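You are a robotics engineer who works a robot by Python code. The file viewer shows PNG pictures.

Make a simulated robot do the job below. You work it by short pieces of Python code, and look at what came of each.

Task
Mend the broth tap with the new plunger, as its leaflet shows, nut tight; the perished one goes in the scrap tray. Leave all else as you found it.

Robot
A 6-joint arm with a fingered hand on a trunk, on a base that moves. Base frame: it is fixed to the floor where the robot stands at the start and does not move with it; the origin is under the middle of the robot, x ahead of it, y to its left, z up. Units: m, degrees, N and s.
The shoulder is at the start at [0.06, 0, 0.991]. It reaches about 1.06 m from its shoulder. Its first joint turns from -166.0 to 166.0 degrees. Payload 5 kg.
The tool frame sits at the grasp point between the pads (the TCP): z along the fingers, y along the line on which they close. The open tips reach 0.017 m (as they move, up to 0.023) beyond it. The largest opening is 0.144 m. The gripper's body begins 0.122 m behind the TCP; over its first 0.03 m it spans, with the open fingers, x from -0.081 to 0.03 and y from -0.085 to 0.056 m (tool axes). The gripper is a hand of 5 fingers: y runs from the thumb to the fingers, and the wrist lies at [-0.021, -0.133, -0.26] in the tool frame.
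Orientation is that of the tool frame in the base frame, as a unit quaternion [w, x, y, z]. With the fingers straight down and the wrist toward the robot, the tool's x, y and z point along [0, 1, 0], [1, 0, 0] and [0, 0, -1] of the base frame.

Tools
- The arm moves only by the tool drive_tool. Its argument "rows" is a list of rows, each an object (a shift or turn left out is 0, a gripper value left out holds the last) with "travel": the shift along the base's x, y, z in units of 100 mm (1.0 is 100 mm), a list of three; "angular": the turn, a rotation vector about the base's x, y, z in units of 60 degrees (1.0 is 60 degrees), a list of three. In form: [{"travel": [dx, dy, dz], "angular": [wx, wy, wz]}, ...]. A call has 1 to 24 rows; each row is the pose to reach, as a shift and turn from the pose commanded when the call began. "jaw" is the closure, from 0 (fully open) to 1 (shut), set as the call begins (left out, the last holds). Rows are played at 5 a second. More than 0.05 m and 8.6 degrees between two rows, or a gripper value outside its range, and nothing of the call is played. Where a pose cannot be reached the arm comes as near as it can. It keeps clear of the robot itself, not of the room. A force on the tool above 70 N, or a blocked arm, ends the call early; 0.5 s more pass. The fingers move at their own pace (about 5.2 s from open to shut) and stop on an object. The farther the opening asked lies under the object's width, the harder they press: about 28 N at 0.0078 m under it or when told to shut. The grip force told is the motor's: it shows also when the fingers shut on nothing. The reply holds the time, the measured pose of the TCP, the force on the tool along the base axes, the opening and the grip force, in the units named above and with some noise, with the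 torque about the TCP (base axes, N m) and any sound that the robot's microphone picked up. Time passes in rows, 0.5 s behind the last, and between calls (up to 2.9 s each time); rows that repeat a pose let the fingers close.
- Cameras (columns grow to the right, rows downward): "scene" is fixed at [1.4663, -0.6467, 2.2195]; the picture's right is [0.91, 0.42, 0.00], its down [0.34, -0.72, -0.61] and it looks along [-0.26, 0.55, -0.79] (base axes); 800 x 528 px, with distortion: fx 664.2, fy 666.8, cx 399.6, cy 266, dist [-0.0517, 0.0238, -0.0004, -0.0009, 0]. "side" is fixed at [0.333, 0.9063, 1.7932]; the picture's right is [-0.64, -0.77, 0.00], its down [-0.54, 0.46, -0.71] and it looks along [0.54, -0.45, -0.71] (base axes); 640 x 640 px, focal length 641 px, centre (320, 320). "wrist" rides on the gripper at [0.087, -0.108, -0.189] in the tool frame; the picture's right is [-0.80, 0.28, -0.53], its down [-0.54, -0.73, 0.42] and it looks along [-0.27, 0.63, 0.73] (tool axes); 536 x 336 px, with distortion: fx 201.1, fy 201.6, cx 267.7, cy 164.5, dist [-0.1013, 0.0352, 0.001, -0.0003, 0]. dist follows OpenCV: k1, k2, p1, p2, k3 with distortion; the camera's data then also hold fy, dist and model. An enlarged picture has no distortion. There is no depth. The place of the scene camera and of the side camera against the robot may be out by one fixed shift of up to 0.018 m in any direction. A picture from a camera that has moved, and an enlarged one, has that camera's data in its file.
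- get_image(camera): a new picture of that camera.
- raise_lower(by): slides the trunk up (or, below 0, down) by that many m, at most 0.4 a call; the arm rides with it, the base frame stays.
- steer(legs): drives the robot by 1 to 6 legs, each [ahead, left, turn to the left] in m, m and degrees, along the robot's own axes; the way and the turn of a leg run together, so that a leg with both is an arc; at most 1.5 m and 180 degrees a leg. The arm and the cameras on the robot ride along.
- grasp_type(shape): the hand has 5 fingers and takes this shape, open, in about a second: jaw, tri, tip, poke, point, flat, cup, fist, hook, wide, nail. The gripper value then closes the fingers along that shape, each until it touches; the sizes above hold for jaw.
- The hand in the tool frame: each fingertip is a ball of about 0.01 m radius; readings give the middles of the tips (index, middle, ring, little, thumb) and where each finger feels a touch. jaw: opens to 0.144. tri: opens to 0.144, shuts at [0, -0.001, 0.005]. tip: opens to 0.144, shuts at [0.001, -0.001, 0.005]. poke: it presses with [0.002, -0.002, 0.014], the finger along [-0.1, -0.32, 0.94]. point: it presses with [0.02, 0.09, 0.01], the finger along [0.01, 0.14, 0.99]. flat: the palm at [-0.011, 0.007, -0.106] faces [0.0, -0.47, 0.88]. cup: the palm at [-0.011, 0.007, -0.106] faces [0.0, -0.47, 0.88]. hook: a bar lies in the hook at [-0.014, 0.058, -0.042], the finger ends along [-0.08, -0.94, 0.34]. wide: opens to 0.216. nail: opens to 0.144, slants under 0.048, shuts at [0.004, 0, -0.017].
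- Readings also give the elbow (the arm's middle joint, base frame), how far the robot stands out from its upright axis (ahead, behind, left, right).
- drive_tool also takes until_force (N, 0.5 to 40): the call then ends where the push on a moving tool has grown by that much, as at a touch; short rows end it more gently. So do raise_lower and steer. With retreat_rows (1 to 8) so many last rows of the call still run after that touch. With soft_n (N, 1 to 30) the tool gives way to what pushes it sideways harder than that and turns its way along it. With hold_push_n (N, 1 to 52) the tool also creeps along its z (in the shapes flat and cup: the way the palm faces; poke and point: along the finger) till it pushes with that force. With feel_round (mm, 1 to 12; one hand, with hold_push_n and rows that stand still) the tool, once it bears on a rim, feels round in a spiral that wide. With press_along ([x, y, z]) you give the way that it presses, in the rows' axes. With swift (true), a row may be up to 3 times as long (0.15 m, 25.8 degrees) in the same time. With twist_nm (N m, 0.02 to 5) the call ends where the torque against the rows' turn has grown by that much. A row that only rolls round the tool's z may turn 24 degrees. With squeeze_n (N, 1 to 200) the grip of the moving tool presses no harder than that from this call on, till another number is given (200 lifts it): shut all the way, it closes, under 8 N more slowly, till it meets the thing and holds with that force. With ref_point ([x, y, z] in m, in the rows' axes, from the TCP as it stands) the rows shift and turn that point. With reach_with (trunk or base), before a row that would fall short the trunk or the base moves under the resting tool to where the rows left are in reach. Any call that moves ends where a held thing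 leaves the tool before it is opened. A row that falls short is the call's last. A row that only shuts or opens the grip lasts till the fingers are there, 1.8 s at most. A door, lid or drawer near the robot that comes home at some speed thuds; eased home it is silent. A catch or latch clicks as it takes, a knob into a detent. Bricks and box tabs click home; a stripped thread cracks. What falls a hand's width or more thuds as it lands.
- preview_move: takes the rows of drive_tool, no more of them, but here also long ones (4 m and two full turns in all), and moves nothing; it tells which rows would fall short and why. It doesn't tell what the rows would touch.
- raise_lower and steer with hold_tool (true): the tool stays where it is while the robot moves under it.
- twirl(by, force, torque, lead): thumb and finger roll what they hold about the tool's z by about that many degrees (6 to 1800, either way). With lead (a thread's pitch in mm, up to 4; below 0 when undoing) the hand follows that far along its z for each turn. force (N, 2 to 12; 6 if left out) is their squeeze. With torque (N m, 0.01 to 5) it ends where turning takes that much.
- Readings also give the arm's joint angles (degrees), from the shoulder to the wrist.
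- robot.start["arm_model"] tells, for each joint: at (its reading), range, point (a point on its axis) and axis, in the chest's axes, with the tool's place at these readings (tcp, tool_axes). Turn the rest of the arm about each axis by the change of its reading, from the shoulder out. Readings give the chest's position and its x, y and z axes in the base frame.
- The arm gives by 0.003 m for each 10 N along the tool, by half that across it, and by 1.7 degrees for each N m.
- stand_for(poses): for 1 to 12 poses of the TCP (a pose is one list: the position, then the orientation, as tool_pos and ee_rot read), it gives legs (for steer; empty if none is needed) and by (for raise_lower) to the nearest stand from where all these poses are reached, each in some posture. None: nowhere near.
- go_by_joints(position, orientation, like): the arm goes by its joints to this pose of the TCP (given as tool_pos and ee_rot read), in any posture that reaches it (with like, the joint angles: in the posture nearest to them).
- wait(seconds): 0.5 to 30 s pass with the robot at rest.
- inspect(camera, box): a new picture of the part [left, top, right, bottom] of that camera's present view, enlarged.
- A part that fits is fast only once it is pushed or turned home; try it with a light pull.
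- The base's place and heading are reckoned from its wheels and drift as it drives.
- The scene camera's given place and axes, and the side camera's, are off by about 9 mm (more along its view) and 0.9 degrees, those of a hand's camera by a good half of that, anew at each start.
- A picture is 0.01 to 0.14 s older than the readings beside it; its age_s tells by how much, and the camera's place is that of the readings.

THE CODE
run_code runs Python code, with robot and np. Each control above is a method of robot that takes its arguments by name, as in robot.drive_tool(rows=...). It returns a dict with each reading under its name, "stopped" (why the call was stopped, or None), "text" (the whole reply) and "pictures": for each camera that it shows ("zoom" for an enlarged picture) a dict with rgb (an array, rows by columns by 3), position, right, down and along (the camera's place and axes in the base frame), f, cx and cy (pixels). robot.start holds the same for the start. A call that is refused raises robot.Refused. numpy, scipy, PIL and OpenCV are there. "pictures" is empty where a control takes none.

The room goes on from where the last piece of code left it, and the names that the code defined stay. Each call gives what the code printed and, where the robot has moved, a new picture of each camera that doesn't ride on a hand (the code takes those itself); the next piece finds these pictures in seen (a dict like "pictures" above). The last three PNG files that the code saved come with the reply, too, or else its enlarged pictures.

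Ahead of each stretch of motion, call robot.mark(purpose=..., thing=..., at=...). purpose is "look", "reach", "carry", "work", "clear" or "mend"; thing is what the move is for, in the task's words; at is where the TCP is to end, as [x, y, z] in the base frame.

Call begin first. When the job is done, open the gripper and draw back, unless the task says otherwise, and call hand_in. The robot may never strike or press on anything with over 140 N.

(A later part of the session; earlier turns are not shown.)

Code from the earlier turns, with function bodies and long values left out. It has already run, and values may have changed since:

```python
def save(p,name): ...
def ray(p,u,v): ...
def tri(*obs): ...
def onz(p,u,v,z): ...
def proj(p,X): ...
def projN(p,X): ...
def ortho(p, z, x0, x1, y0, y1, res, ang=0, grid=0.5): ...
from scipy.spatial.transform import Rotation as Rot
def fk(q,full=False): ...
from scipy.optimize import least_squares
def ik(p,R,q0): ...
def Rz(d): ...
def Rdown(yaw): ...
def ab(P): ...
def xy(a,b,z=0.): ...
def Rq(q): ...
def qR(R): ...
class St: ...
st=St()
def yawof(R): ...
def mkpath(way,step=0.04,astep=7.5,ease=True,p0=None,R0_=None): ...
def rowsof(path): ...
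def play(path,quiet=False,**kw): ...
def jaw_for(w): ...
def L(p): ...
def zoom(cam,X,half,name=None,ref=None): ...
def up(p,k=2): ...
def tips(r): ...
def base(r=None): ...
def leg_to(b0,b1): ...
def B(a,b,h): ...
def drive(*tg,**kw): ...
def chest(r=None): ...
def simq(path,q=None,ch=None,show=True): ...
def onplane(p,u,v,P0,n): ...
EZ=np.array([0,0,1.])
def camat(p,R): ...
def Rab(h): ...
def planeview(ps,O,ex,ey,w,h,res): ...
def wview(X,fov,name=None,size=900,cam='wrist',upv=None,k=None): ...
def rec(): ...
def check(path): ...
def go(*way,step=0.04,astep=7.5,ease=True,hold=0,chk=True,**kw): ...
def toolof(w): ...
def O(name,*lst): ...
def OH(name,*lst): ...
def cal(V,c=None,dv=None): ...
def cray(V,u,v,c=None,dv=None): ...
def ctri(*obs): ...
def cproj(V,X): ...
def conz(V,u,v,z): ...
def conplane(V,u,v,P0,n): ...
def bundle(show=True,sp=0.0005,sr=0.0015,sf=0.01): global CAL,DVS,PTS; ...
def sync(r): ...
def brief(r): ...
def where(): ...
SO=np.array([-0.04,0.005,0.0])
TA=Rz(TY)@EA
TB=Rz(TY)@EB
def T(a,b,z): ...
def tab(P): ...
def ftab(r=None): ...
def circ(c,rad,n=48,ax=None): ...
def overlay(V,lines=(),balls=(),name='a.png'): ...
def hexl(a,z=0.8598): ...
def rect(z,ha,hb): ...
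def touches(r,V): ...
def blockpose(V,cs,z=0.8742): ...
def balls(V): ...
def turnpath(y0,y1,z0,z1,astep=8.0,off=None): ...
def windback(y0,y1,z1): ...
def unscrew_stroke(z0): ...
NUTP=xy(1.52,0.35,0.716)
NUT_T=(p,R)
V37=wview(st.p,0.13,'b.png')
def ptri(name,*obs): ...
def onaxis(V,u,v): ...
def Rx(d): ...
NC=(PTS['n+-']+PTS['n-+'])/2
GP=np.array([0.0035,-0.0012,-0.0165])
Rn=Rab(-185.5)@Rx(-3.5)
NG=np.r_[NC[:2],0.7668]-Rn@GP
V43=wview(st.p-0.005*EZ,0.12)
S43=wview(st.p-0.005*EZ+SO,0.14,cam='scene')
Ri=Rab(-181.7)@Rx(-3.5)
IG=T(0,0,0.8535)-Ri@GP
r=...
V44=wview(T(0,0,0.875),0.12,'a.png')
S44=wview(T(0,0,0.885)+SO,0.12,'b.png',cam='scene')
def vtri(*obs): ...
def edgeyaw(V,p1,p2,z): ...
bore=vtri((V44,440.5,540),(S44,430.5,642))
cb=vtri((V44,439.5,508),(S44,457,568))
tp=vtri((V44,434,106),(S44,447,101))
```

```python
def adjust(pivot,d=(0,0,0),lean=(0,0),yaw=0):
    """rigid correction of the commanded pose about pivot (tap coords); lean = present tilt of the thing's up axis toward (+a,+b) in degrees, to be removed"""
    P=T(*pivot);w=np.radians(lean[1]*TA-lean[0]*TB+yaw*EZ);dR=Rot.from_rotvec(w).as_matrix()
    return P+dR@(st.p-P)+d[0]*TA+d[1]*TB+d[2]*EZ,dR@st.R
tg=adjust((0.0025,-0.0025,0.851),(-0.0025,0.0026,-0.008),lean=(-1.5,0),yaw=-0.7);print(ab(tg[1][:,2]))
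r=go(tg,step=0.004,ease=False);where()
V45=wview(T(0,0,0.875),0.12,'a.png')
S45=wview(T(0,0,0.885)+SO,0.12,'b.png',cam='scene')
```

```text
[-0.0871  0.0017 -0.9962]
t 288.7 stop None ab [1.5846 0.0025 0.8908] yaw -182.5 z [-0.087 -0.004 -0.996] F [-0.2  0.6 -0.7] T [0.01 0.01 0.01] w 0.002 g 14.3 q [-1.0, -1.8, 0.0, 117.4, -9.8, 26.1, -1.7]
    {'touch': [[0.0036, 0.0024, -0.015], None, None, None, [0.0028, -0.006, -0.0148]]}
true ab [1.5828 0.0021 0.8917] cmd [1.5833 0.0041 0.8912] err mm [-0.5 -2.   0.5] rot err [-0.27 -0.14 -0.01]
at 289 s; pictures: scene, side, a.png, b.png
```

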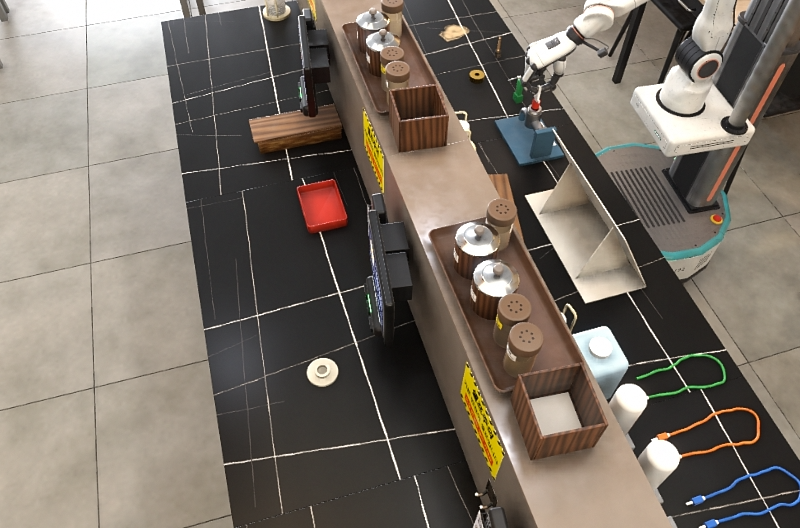

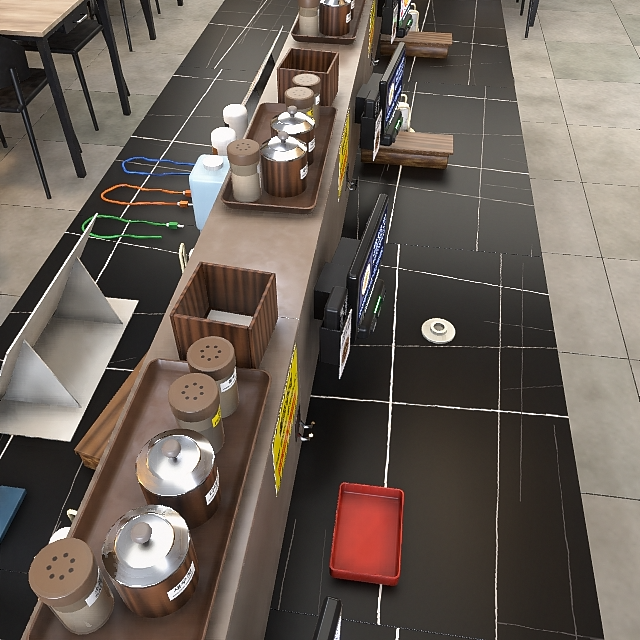

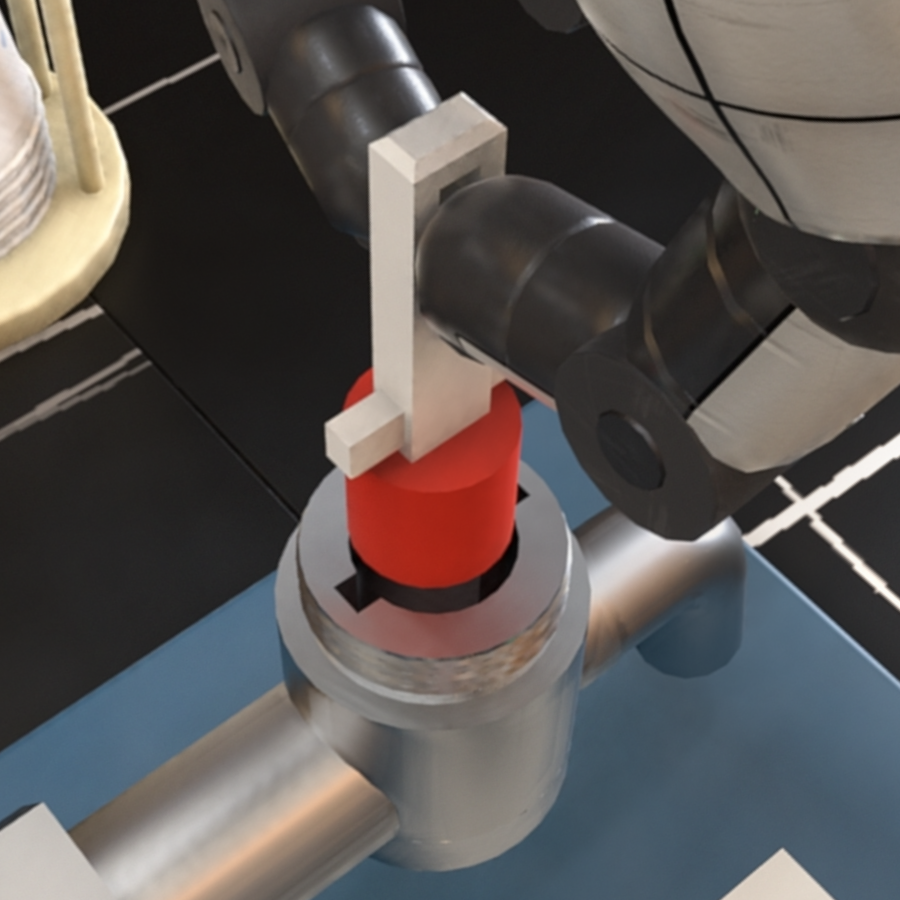

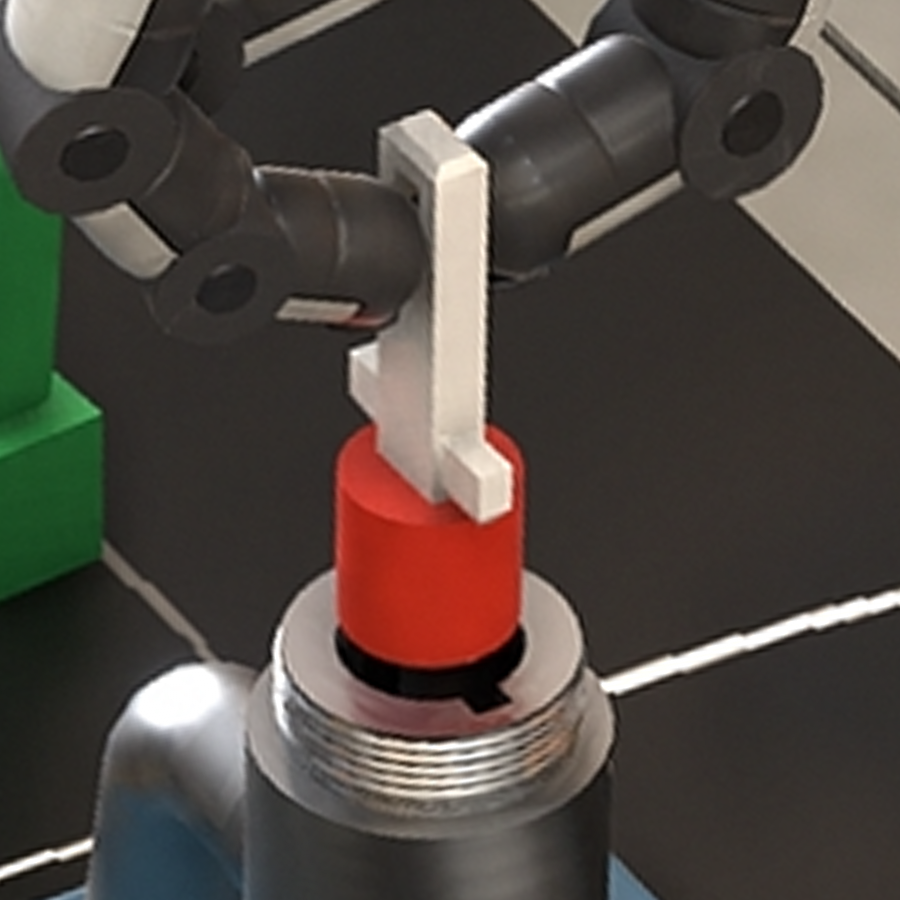

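```python
robot.mark(purpose='work',thing='new plunger',at=L(st.p+[0,0,-0.056]))
pi0=st.p.copy();Ri=st.R.copy()
r=go((pi0+[0,0,-0.022]+0.0002*TA,None),step=0.002,ease=False,until_force=3);where()
V46=wview(T(0,0,0.865),0.12,'a.png')
S46=wview(T(0,0,0.875)+SO,0.12,'b.png',cam='scene')
```

```text
t 291.4 stop None ab [1.5856 0.003  0.8704] yaw -182.5 z [-0.084 -0.001 -0.996] F [ 0.2 -0.1  0.2] T [ 0.04 -0.03  0.01] w 0.0025 g 14.1 q [-1.1, -0.4, 0.0, 119.3, -9.4, 22.4, -0.2]
    {'touch': [[0.0034, 0.0018, -0.0147], None, None, None, [0.0018, -0.0053, -0.0137]]}
true ab [1.5844 0.003  0.8686] cmd [1.5835 0.0041 0.8692] err mm [ 0.8 -1.1 -0.6] rot err [-0.16 -0.26  0.08]
at 291 s; pictures: scene, side, a.png, b.png
```

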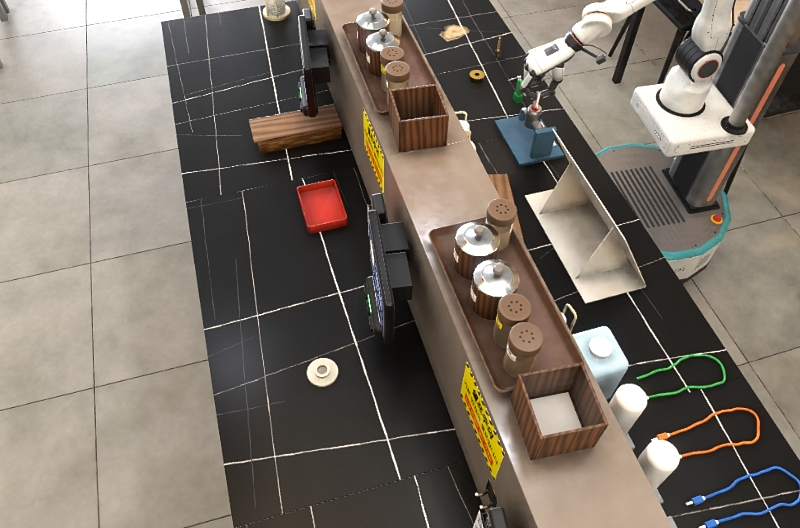

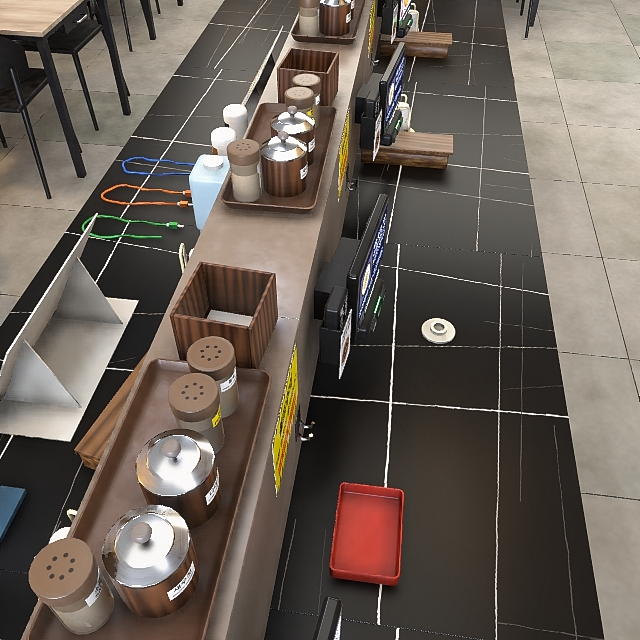

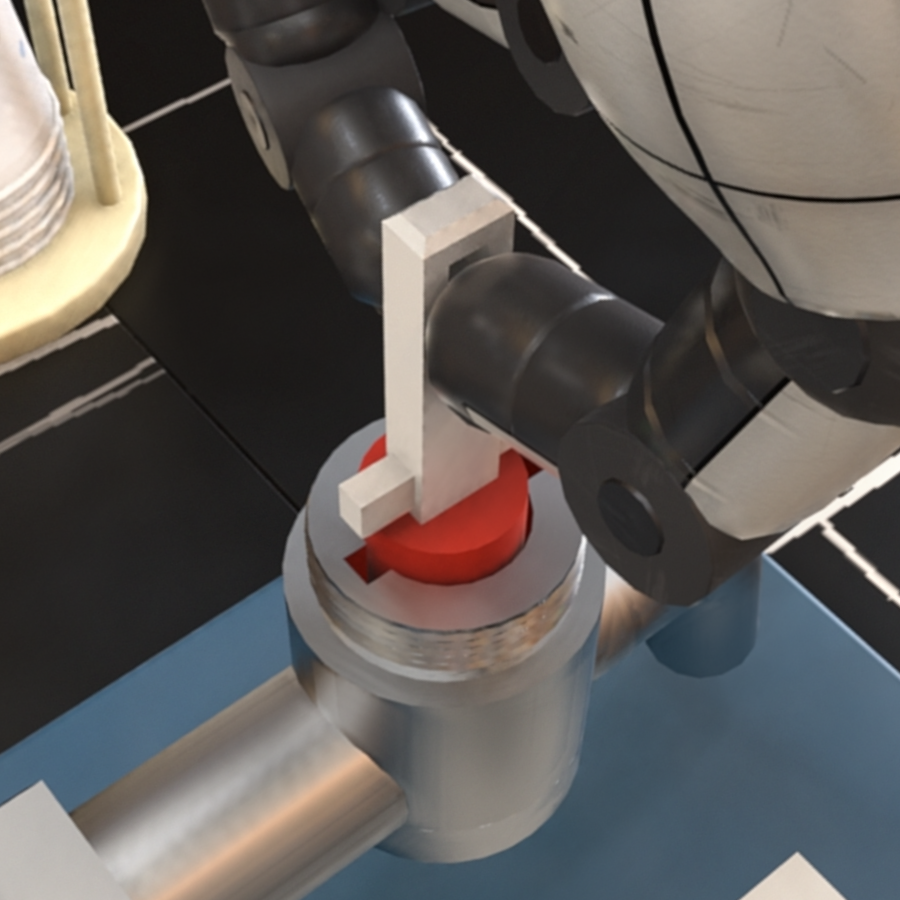

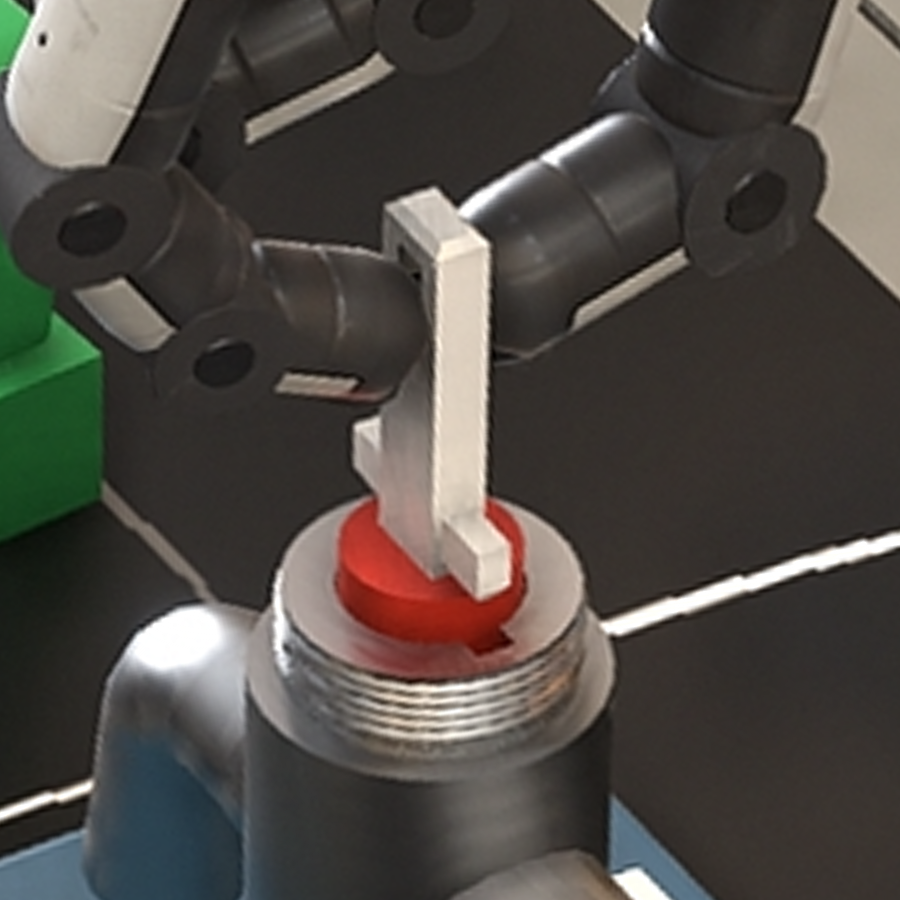

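```python
r=go((st.p+[0,0,-0.040]-0.0003*TA,None),step=0.002,ease=False,until_force=5);p,R=where();print(r['fingertips'])
V47=wview(T(0,0,0.85),0.11,'a.png');touches(r,V47)
S47=wview(T(0,0,0.86)+SO,0.12,'b.png',cam='scene')
```

```text
t 296.4 stop stopped in row 21: the force on the tool changed by as much as was asked; the commanded pose now lies on the row's line, as far along as the tool got ab [1.5839 0.0036 0.8339] yaw -182.5 z [-0.084 -0.001 -0.996] F [1.2 1.2 0.2] T [0.01 0.01 0.03] w 0.0026 g 13.8 q [-1.0, 2.3, 0.0, 121.7, -8.9, 16.3, 2.4]
    {'touch': [[0.0035, 0.0011, -0.0147], None, None, None, [0.0016, -0.0056, -0.0142]], 'stopped in row 21': "the force on the tool changed by as much as was asked; the commanded pose now lies on the row's line, as far along as the tool got"}
true ab [1.5829 0.0044 0.8321] cmd [1.5839 0.0036 0.8339] err mm [-1.   0.8 -1.8] rot err [0.09 0.01 0.19]
[[0.0052, 0.0089, -0.0161], [-0.0114, -0.0028, -0.0836], [-0.0356, -0.0059, -0.0927], [-0.0522, -0.0083, -0.0998], [0.0047, -0.015, -0.0194]]
touch 0 [-0.0037  0.0032  0.8469]
touch 4 [0.0031 0.0045 0.8458]
at 296 s; pictures: scene, side, a.png, b.png
```

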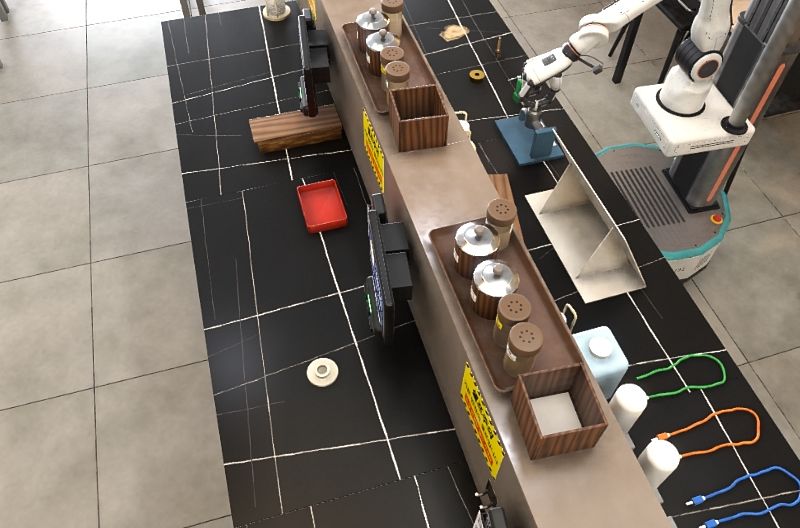

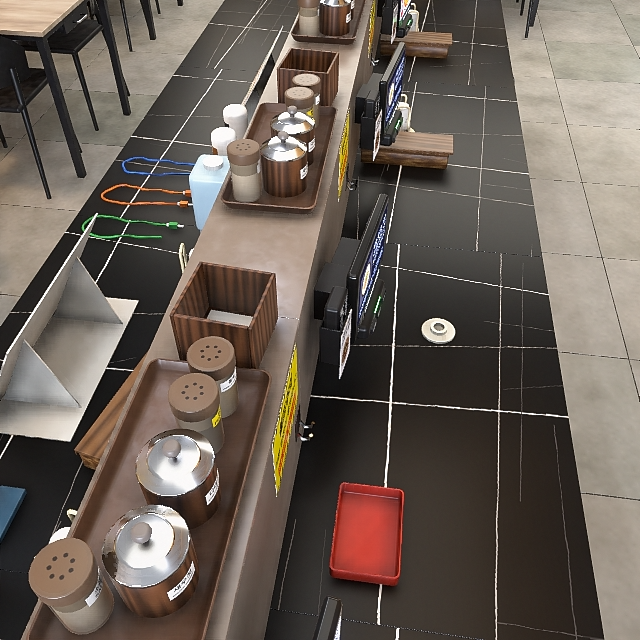

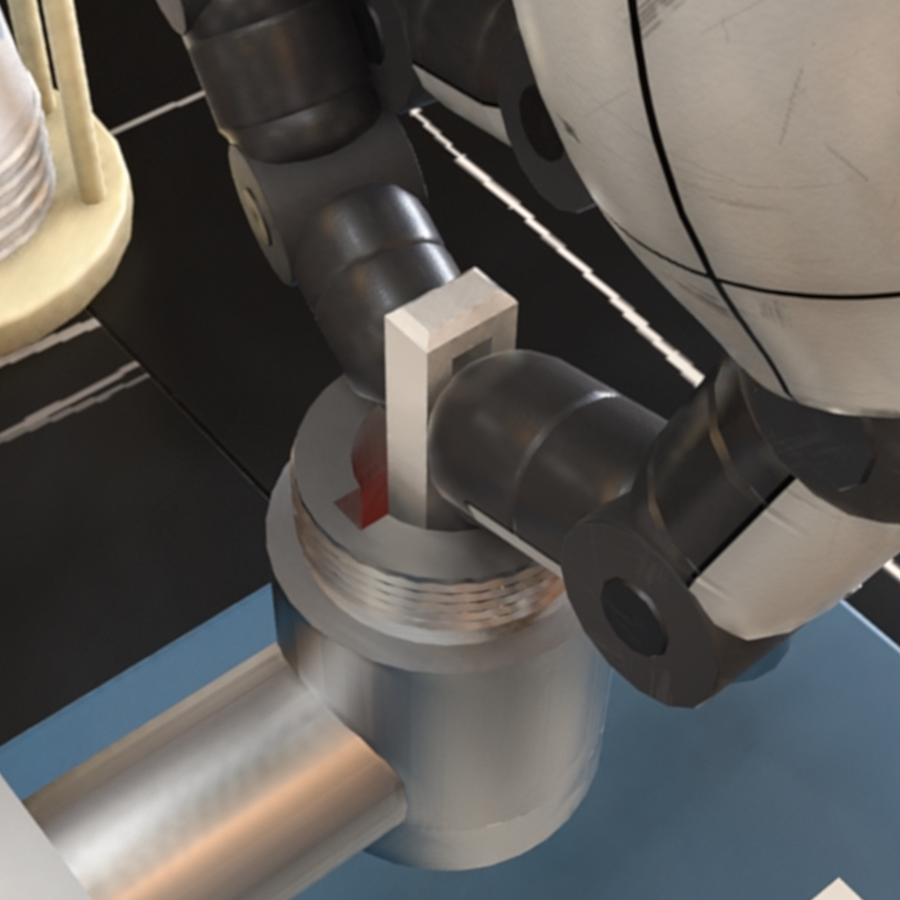

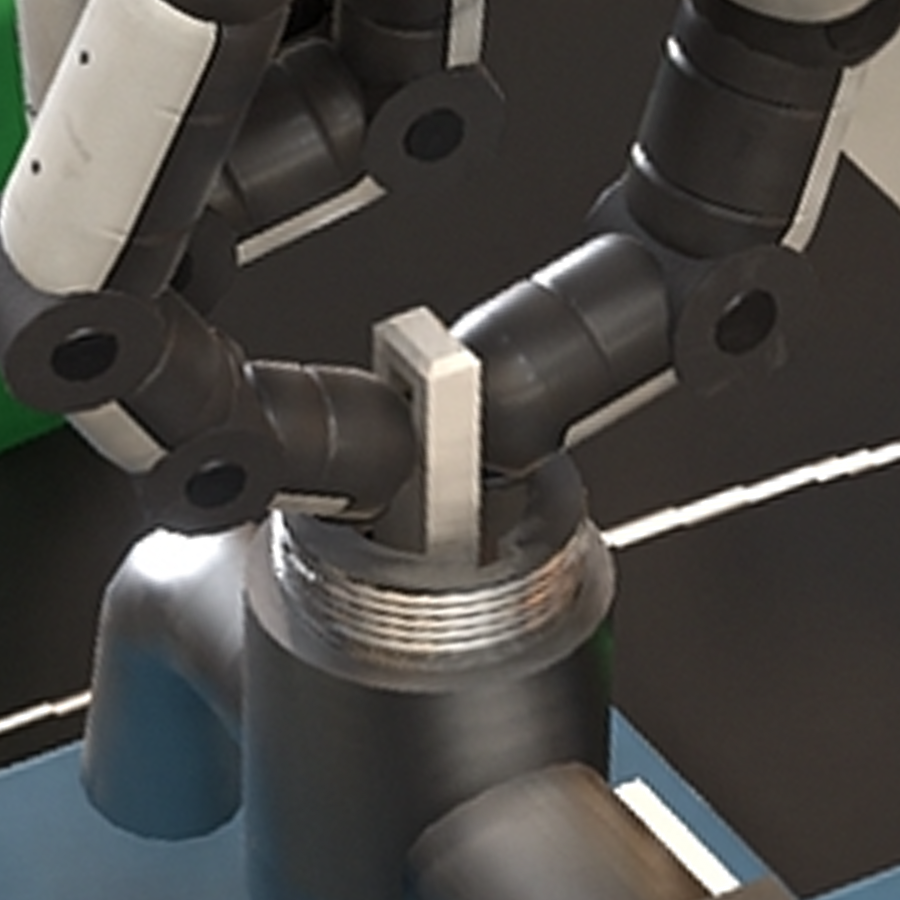

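```python
st.p=p.copy();st.R=Ri
robot.mark(purpose='clear',thing='new plunger',at=L(st.p+[0,0,0.06]))
r=go((st.p,None),hold=1,jaw=jaw_for(0.03),chk=False)
r=go((st.p+[0,0,0.05],None),(xy(1.575,0.06,0.905),None),(xy(1.53,0.32,0.86),Rab(-195)),jaw=jaw_for(0.045))
S48=wview(T(0,0,0.86)+SO,0.12,'a.png',cam='scene')
robot.mark(purpose='reach',thing='nut',at=L(NUTP))
r=robot.grasp_type(shape='tri');st.last=r;print(r['fingertips'])
nc=conz(V37,443.5,386,0.7205);print(ab(nc),ab(NUT_T[0]))
r=go((np.r_[NUTP[:2],0.79],None),(np.r_[NUTP[:2],0.745],None),step=0.012,jaw=jaw_for(0.076));where()
r=go((np.r_[NUTP[:2],0.7185],None),step=0.01,until_force=4);where();print(r['fingertips'])
V49=wview(st.p,0.13);overlay(V49,[circ(V49['tp']+0.002*EZ,0.0275)],balls(V49),'b.png')
```

```text
t 298.4 stop None ab [1.5837 0.0036 0.8334] yaw -182.5 z [-0.084 -0.001 -0.996] F [-0.7 -0.7  0. ] T [ 0.   -0.03  0.03] w 0.0319 g 0.0 q [-1.0, 2.3, 0.0, 121.7, -9.0, 16.3, 2.5]
    {'mean force': [0.17, -0.15, 0.96]}
t 301.3 stop None ab [1.5316 0.3198 0.8606] yaw -194.9 z [ 0.006 -0.005 -1.   ] F [-0.7 -0.6  0. ] T [ 0.01  0.01 -0.02] w 0.0418 g 0.1 q [29.2, 22.8, 0.0, 88.8, 6.9, 39.3, -37.0]
[[0.011, 0.0781, 0.0063], [-0.013, 0.0752, 0.0055], [-0.0353, -0.0105, -0.0794], [-0.0509, -0.0121, -0.0881], [-0.0003, -0.0815, 0.0025]]
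[1.5204 0.3499 0.7205] [1.5207 0.3484 0.7165]
t 305.2 stop None ab [1.5213 0.3489 0.7461] yaw -194.8 z [ 0.009 -0.003 -1.   ] F [0.2 0.5 0.6] T [-0.03  0.01  0.01] w 0.0753 g 0.0 q [31.2, 33.6, 0.0, 89.6, 19.9, 27.4, -46.1]
true ab [1.521  0.3495 0.7452] cmd [1.52  0.35  0.745] err mm [ 1.  -0.5  0.2] rot err [-0.11 -0.33  0.21]
t 306.7 stop None ab [1.5216 0.3497 0.7186] yaw -194.8 z [ 0.006 -0.005 -1.   ] F [ 0.4 -0.5 -1. ] T [-0.01 -0.03 -0.04] w 0.0753 g 0.0 q [31.3, 35.7, 0.0, 90.4, 24.1, 24.6, -49.1]
true ab [1.5225 0.3496 0.7186] cmd [1.52   0.35   0.7185] err mm [ 2.5 -0.4  0.1] rot err [-0.16 -0.44  0.23]
[[0.0123, 0.0481, 0.0068], [-0.013, 0.0488, 0.0061], [-0.0356, -0.0094, -0.0785], [-0.0523, -0.0113, -0.0878], [0.0003, -0.0491, 0.0045]]
at 307 s; pictures: scene, side, a.png, b.png
```

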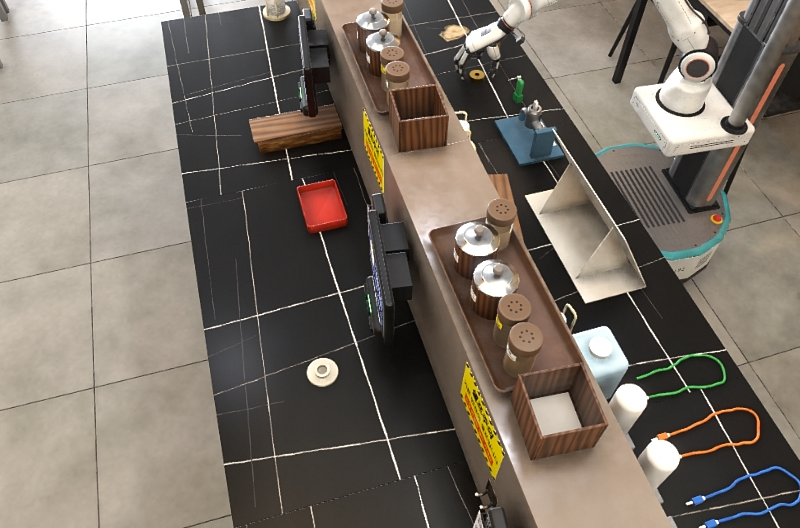

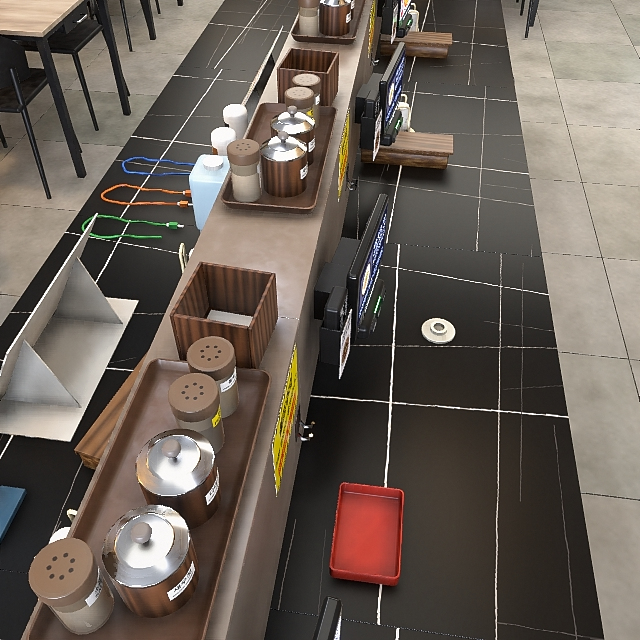

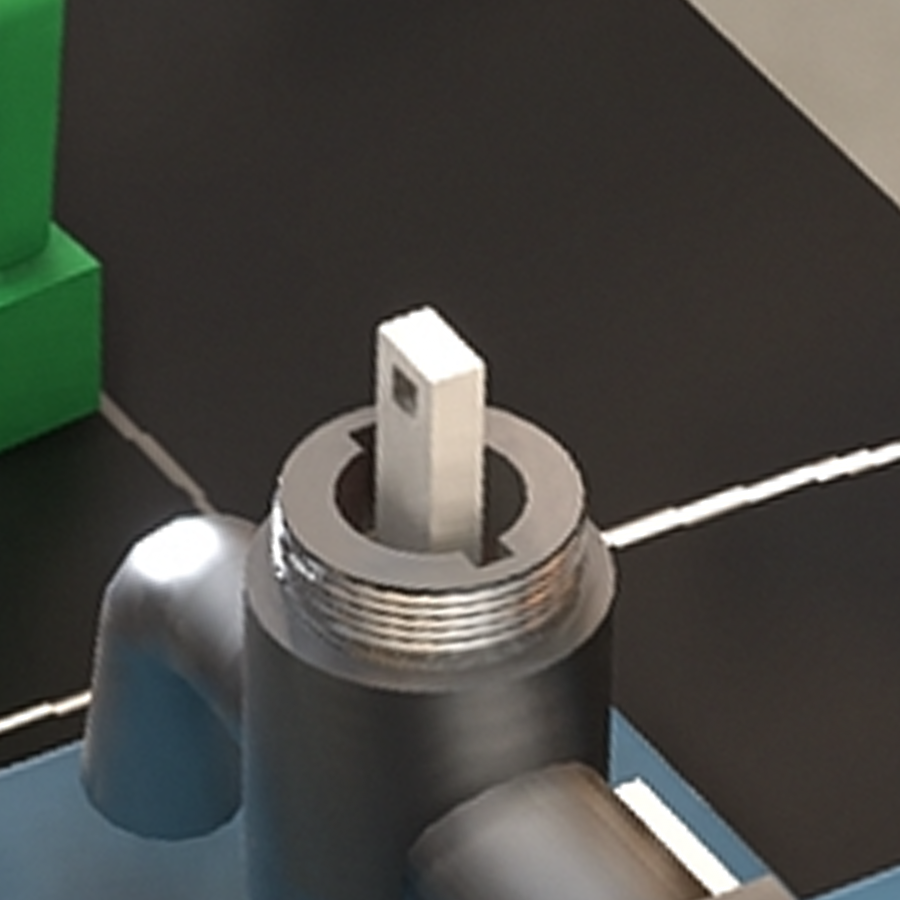

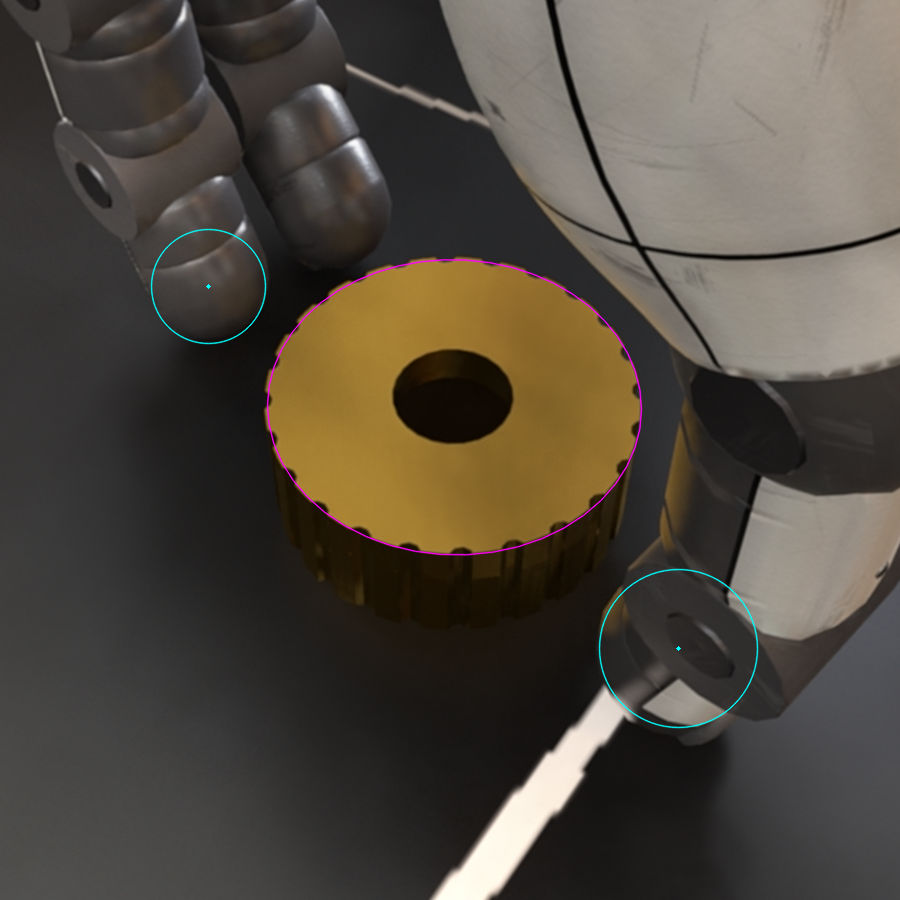

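```python
r=go((st.p-0.001*EZ,None),hold=4,jaw=1.0,squeeze_n=20,chk=False);print(r['fingertips'])
robot.mark(purpose='carry',thing='nut',at=L(T(0,0,0.849)))
r=go((st.p+[0,0,0.04],None),(xy(1.53,0.32,0.85),None),(xy(1.56,0.15,0.90),Rab(-188)),(T(0,0.01,0.902),Rab(-180)),(T(0,0,0.892),None),(T(0,0,0.874),None),step=0.03);F=ftab();where()
V50=wview(T(0,0,0.85),0.12,'a.png')
S50=wview(T(0,0,0.86)+SO,0.12,'b.png',cam='scene')
```

```text
t 308.2 stop None ab [1.5231 0.3498 0.7173] yaw -194.9 z [ 0.006 -0.005 -1.   ] F [1.  0.2 0.2] T [-0.    0.06  0.01] w 0.0478 g 20.6 q [31.2, 35.8, 0.0, 90.5, 24.3, 24.4, -49.1]
    {'mean force': [-0.3, -0.02, 0.18], 'touch': [[0.0107, 0.0252, 0.0059], [-0.009, 0.0251, 0.0054], None, None, [0.0022, -0.0261, 0.0033]]}
[[0.0132, 0.0331, 0.0052], [-0.0121, 0.0333, 0.0052], [-0.0351, -0.0101, -0.0803], [-0.051, -0.0111, -0.0892], [0.0001, -0.0359, 0.0039]]
t 312.3 stop None ab [ 1.5882 -0.0037  0.8742] yaw -180.1 z [ 0.004 -0.005 -1.   ] F [-0.6 -0.1 -2.2] T [-0.    0.01 -0.02] w 0.0436 g 19.8 q [-1.0, 1.4, 0.0, 114.5, -7.3, 31.6, -8.7]
    {'touch': [[0.0102, 0.0248, 0.0059], [-0.0101, 0.0253, 0.0043], None, None, [0.003, -0.0273, 0.0034]]}
tcp [ 0.0012 -0.0015  0.8746] index [-0.0311 -0.012   0.8676] thumb [ 0.0364 -0.0042  0.8703] tool [0.0117, 0.0318, 0.0069] [-0.0128, 0.0305, 0.0048] [0.0012, -0.0353, 0.0045]
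true ab [ 1.5879 -0.0035  0.8746] cmd [ 1.5867 -0.0021  0.874 ] err mm [ 1.2 -1.5  0.6] rot err [-0.19 -0.3  -0.01]
at 312 s; pictures: scene, side, a.png, b.png
```

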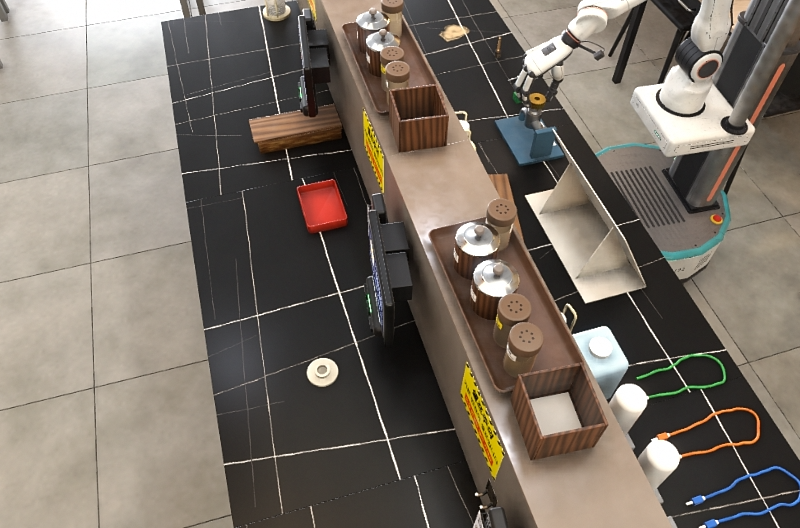

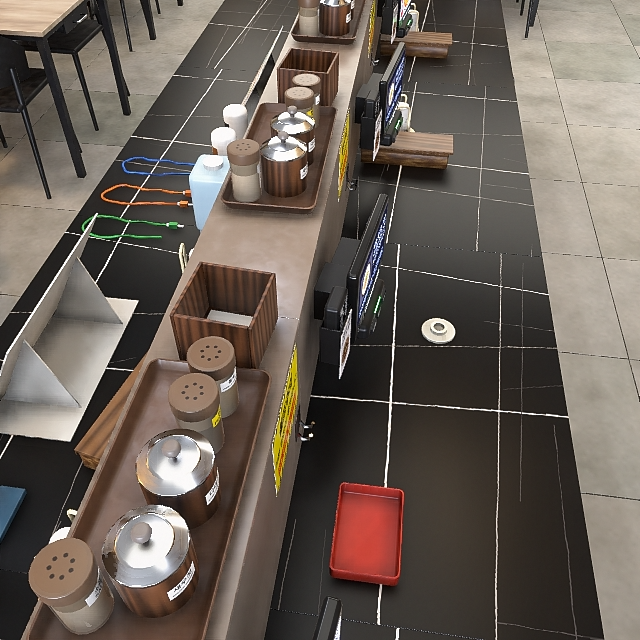

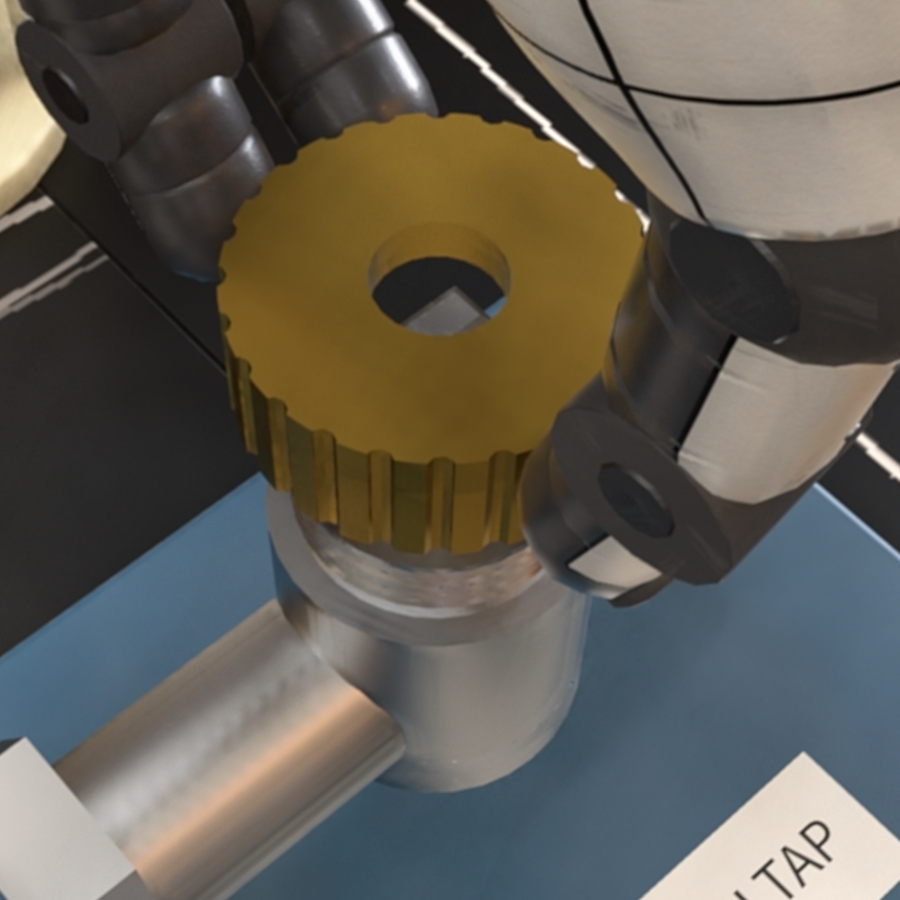

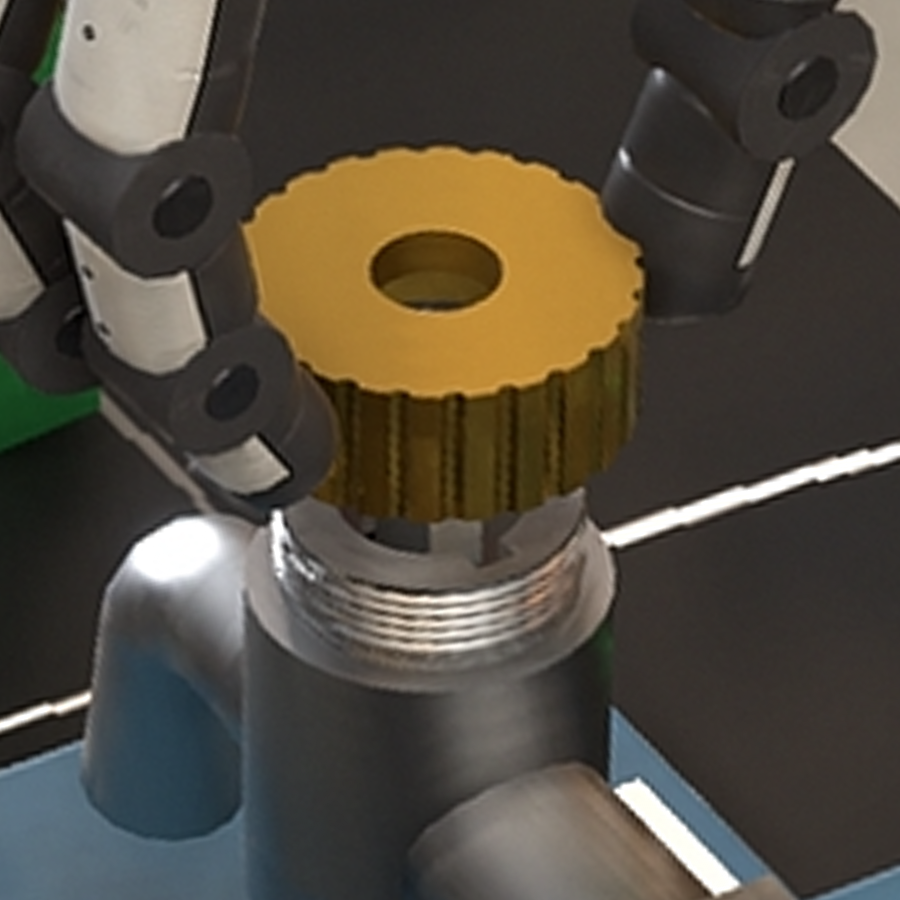

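```python
from scipy.ndimage import map_coordinates,gaussian_filter
def edgepts(V,pts,cen,search=9,minc=6):
    im=gaussian_filter(V['rgb'].astype(float),(1.2,1.2,0));c=cproj(V,cen);out=[]
    for X in pts:
        p=cproj(V,X);n=(p-c)/np.linalg.norm(p-c);s=np.arange(-search,search+.01,.25)
        prof=np.stack([map_coordinates(im[...,k],[p[1]-.5+s*n[1],p[0]-.5+s*n[0]],order=1) for k in range(3)],1)
        g=np.linalg.norm(np.gradient(prof,axis=0),axis=1)*4;i=g.argmax()
        if g[i]>minc and 2<i<len(s)-3: out.append(p+s[i]*n)
    return out
def fitnut(views,c0,free_tilt=True,it=2):
    x=np.r_[c0,0,0]
    def frame(x):
        n=EZ+x[3]*TA+x[4]*TB;n/=np.linalg.norm(n);u=np.cross(TB,n);u/=np.linalg.norm(u);return T(*x[:3]),n,(u,np.cross(n,u))
    for k in range(it):
        c,n,ax=frame(x);rays=[]
        for V in views:
            for rad in(0.0273,0.0088):
                for p in edgepts(V,circ(c,rad,90 if rad>0.02 else 40,ax),c,search=12 if k==0 else 5): rays.append((cray(V,*p),rad))
        def f(y):
            c,n,_=frame(y);return [(np.linalg.norm(o+d*((c-o)@n)/(d@n)-c)-(rad if rad>0.02 else y[5]))/0.0002 for (o,d),rad in rays]
        s=least_squares(f,np.r_[x[:5],0.0088],loss='cauchy',x_scale=[.001,.001,.001,.02,.02,.001]);x=s.x
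    print('centre',x[:3],'lean deg',np.degrees(x[3:5]).round(1),'hole r',x[5].round(4),len(rays));c,n,ax=frame(x)
    return x,[circ(c,0.0273,48,ax),circ(c,x[5],24,ax),circ(c-0.021*n,0.0273,48,ax)]
print(vtri((V50,440,279),(S50,436.5,271)))
for vs in([V50],[S50],[V50,S50]): x,M=fitnut(vs,[0.001,0,0.8765])
BODY=[circ(T(0,0,0.8235),0.025),circ(T(0,0,0.8385),0.0207)]
overlay(V50,M+BODY,[],'a.png');overlay(S50,M+BODY,[],'b.png')
```

```text
(array([ 0.0004, -0.0004,  0.8759]), array([0.8751, 0.8767]))
centre [ 0.0026 -0.0025  0.8793] lean deg [0.4 0.3] hole r 0.0088 83
centre [-0.0131 -0.0226  0.897 ] lean deg [0.9 0.6] hole r 0.0088 99
centre [ 0.0005 -0.0006  0.8767] lean deg [0.1 0.3] hole r 0.0088 159
at 312 s; pictures: a.png, b.png
```

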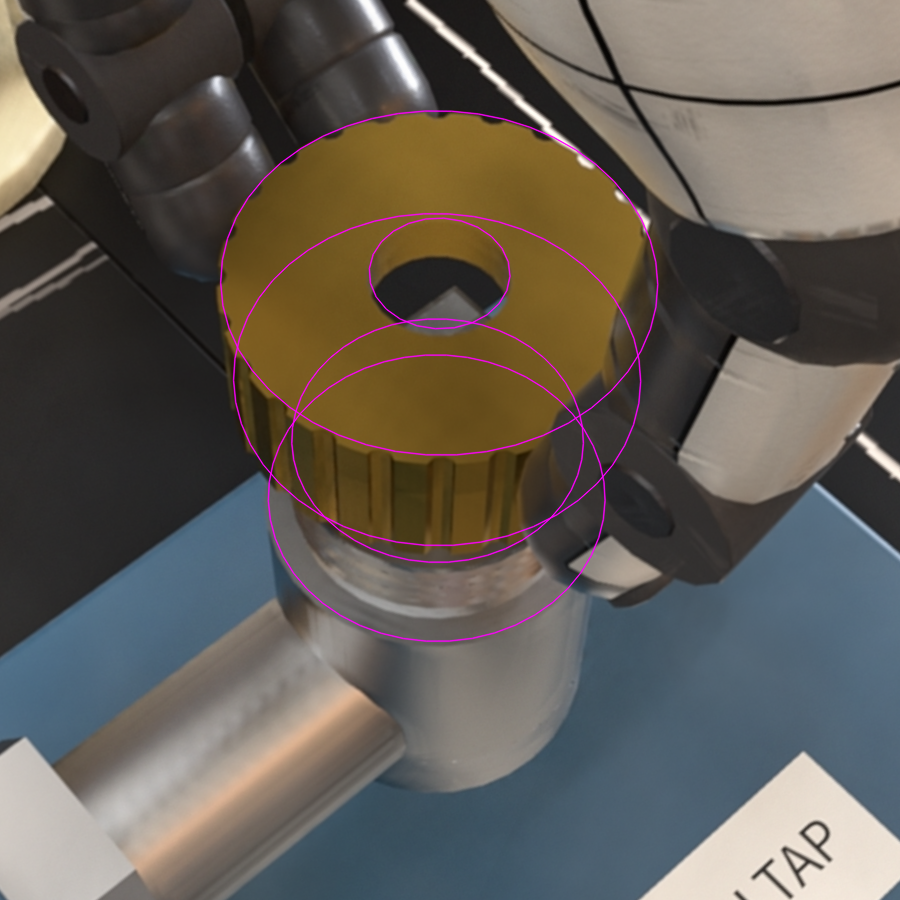

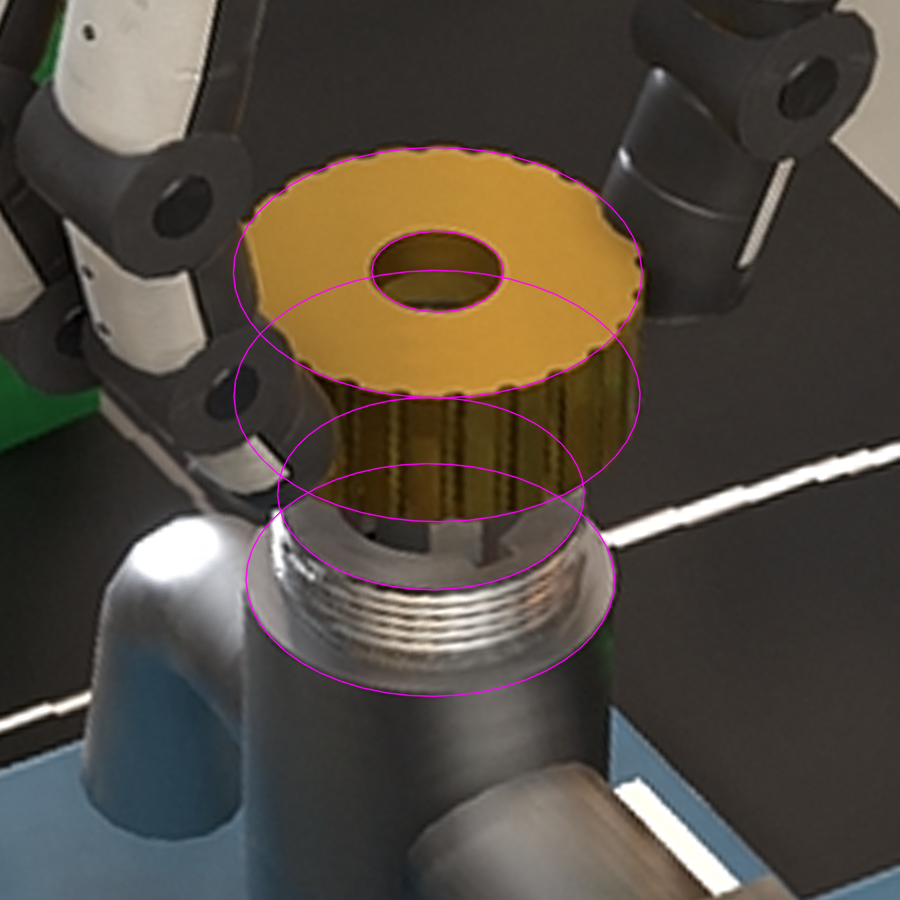

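```python
pn=st.p-0.0007*TA+0.0004*TB
r=go((pn-0.002*EZ,None),(pn-0.032*EZ,None),step=0.002,ease=False,until_force=4);F=ftab();p,R=where()
V51=wview(T(0,0,0.85),0.12)
S51=wview(T(0,0,0.86)+SO,0.12,cam='scene')
x,M=fitnut([V51,S51],[0,0,p[2]+0.002]);overlay(V51,M,[],'a.png');overlay(S51,M,[],'b.png')
```

```text
t 315.2 stop stopped in row 12: the force on the tool changed by as much as was asked; the commanded pose now lies on the row's line, as far along as the tool got ab [ 1.5869 -0.0019  0.8557] yaw -180.1 z [ 0.004 -0.005 -1.   ] F [ 1.4  0.4 -2.3] T [ 0.03 -0.03 -0.01] w 0.0435 g 20.2 q [-1.0, 2.7, 0.0, 115.7, -6.3, 28.7, -8.1]
    {'touch': [[0.0101, 0.0252, 0.0064], [-0.0103, 0.0252, 0.0061], None, None, [0.0012, -0.0269, 0.004]], 'stopped in row 12': "the force on the tool changed by as much as was asked; the commanded pose now lies on the row's line, as far along as the tool got"}
tcp [ 0.0013 -0.0007  0.8565] index [-0.0311 -0.0128  0.8508] thumb [ 0.036  -0.0021  0.8528] tool [0.0133, 0.0319, 0.0056] [-0.0129, 0.0317, 0.0064] [0.0, -0.0347, 0.004]
true ab [ 1.588  -0.0027  0.8565] cmd [ 1.5869 -0.0019  0.8557] err mm [ 1.1 -0.8  0.8] rot err [-0.04 -0.14  0.17]
centre [0.0003 0.0013 0.8573] lean deg [0.1 0.6] hole r 0.0088 162
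at 315 s; pictures: scene, side, a.png, b.png
```

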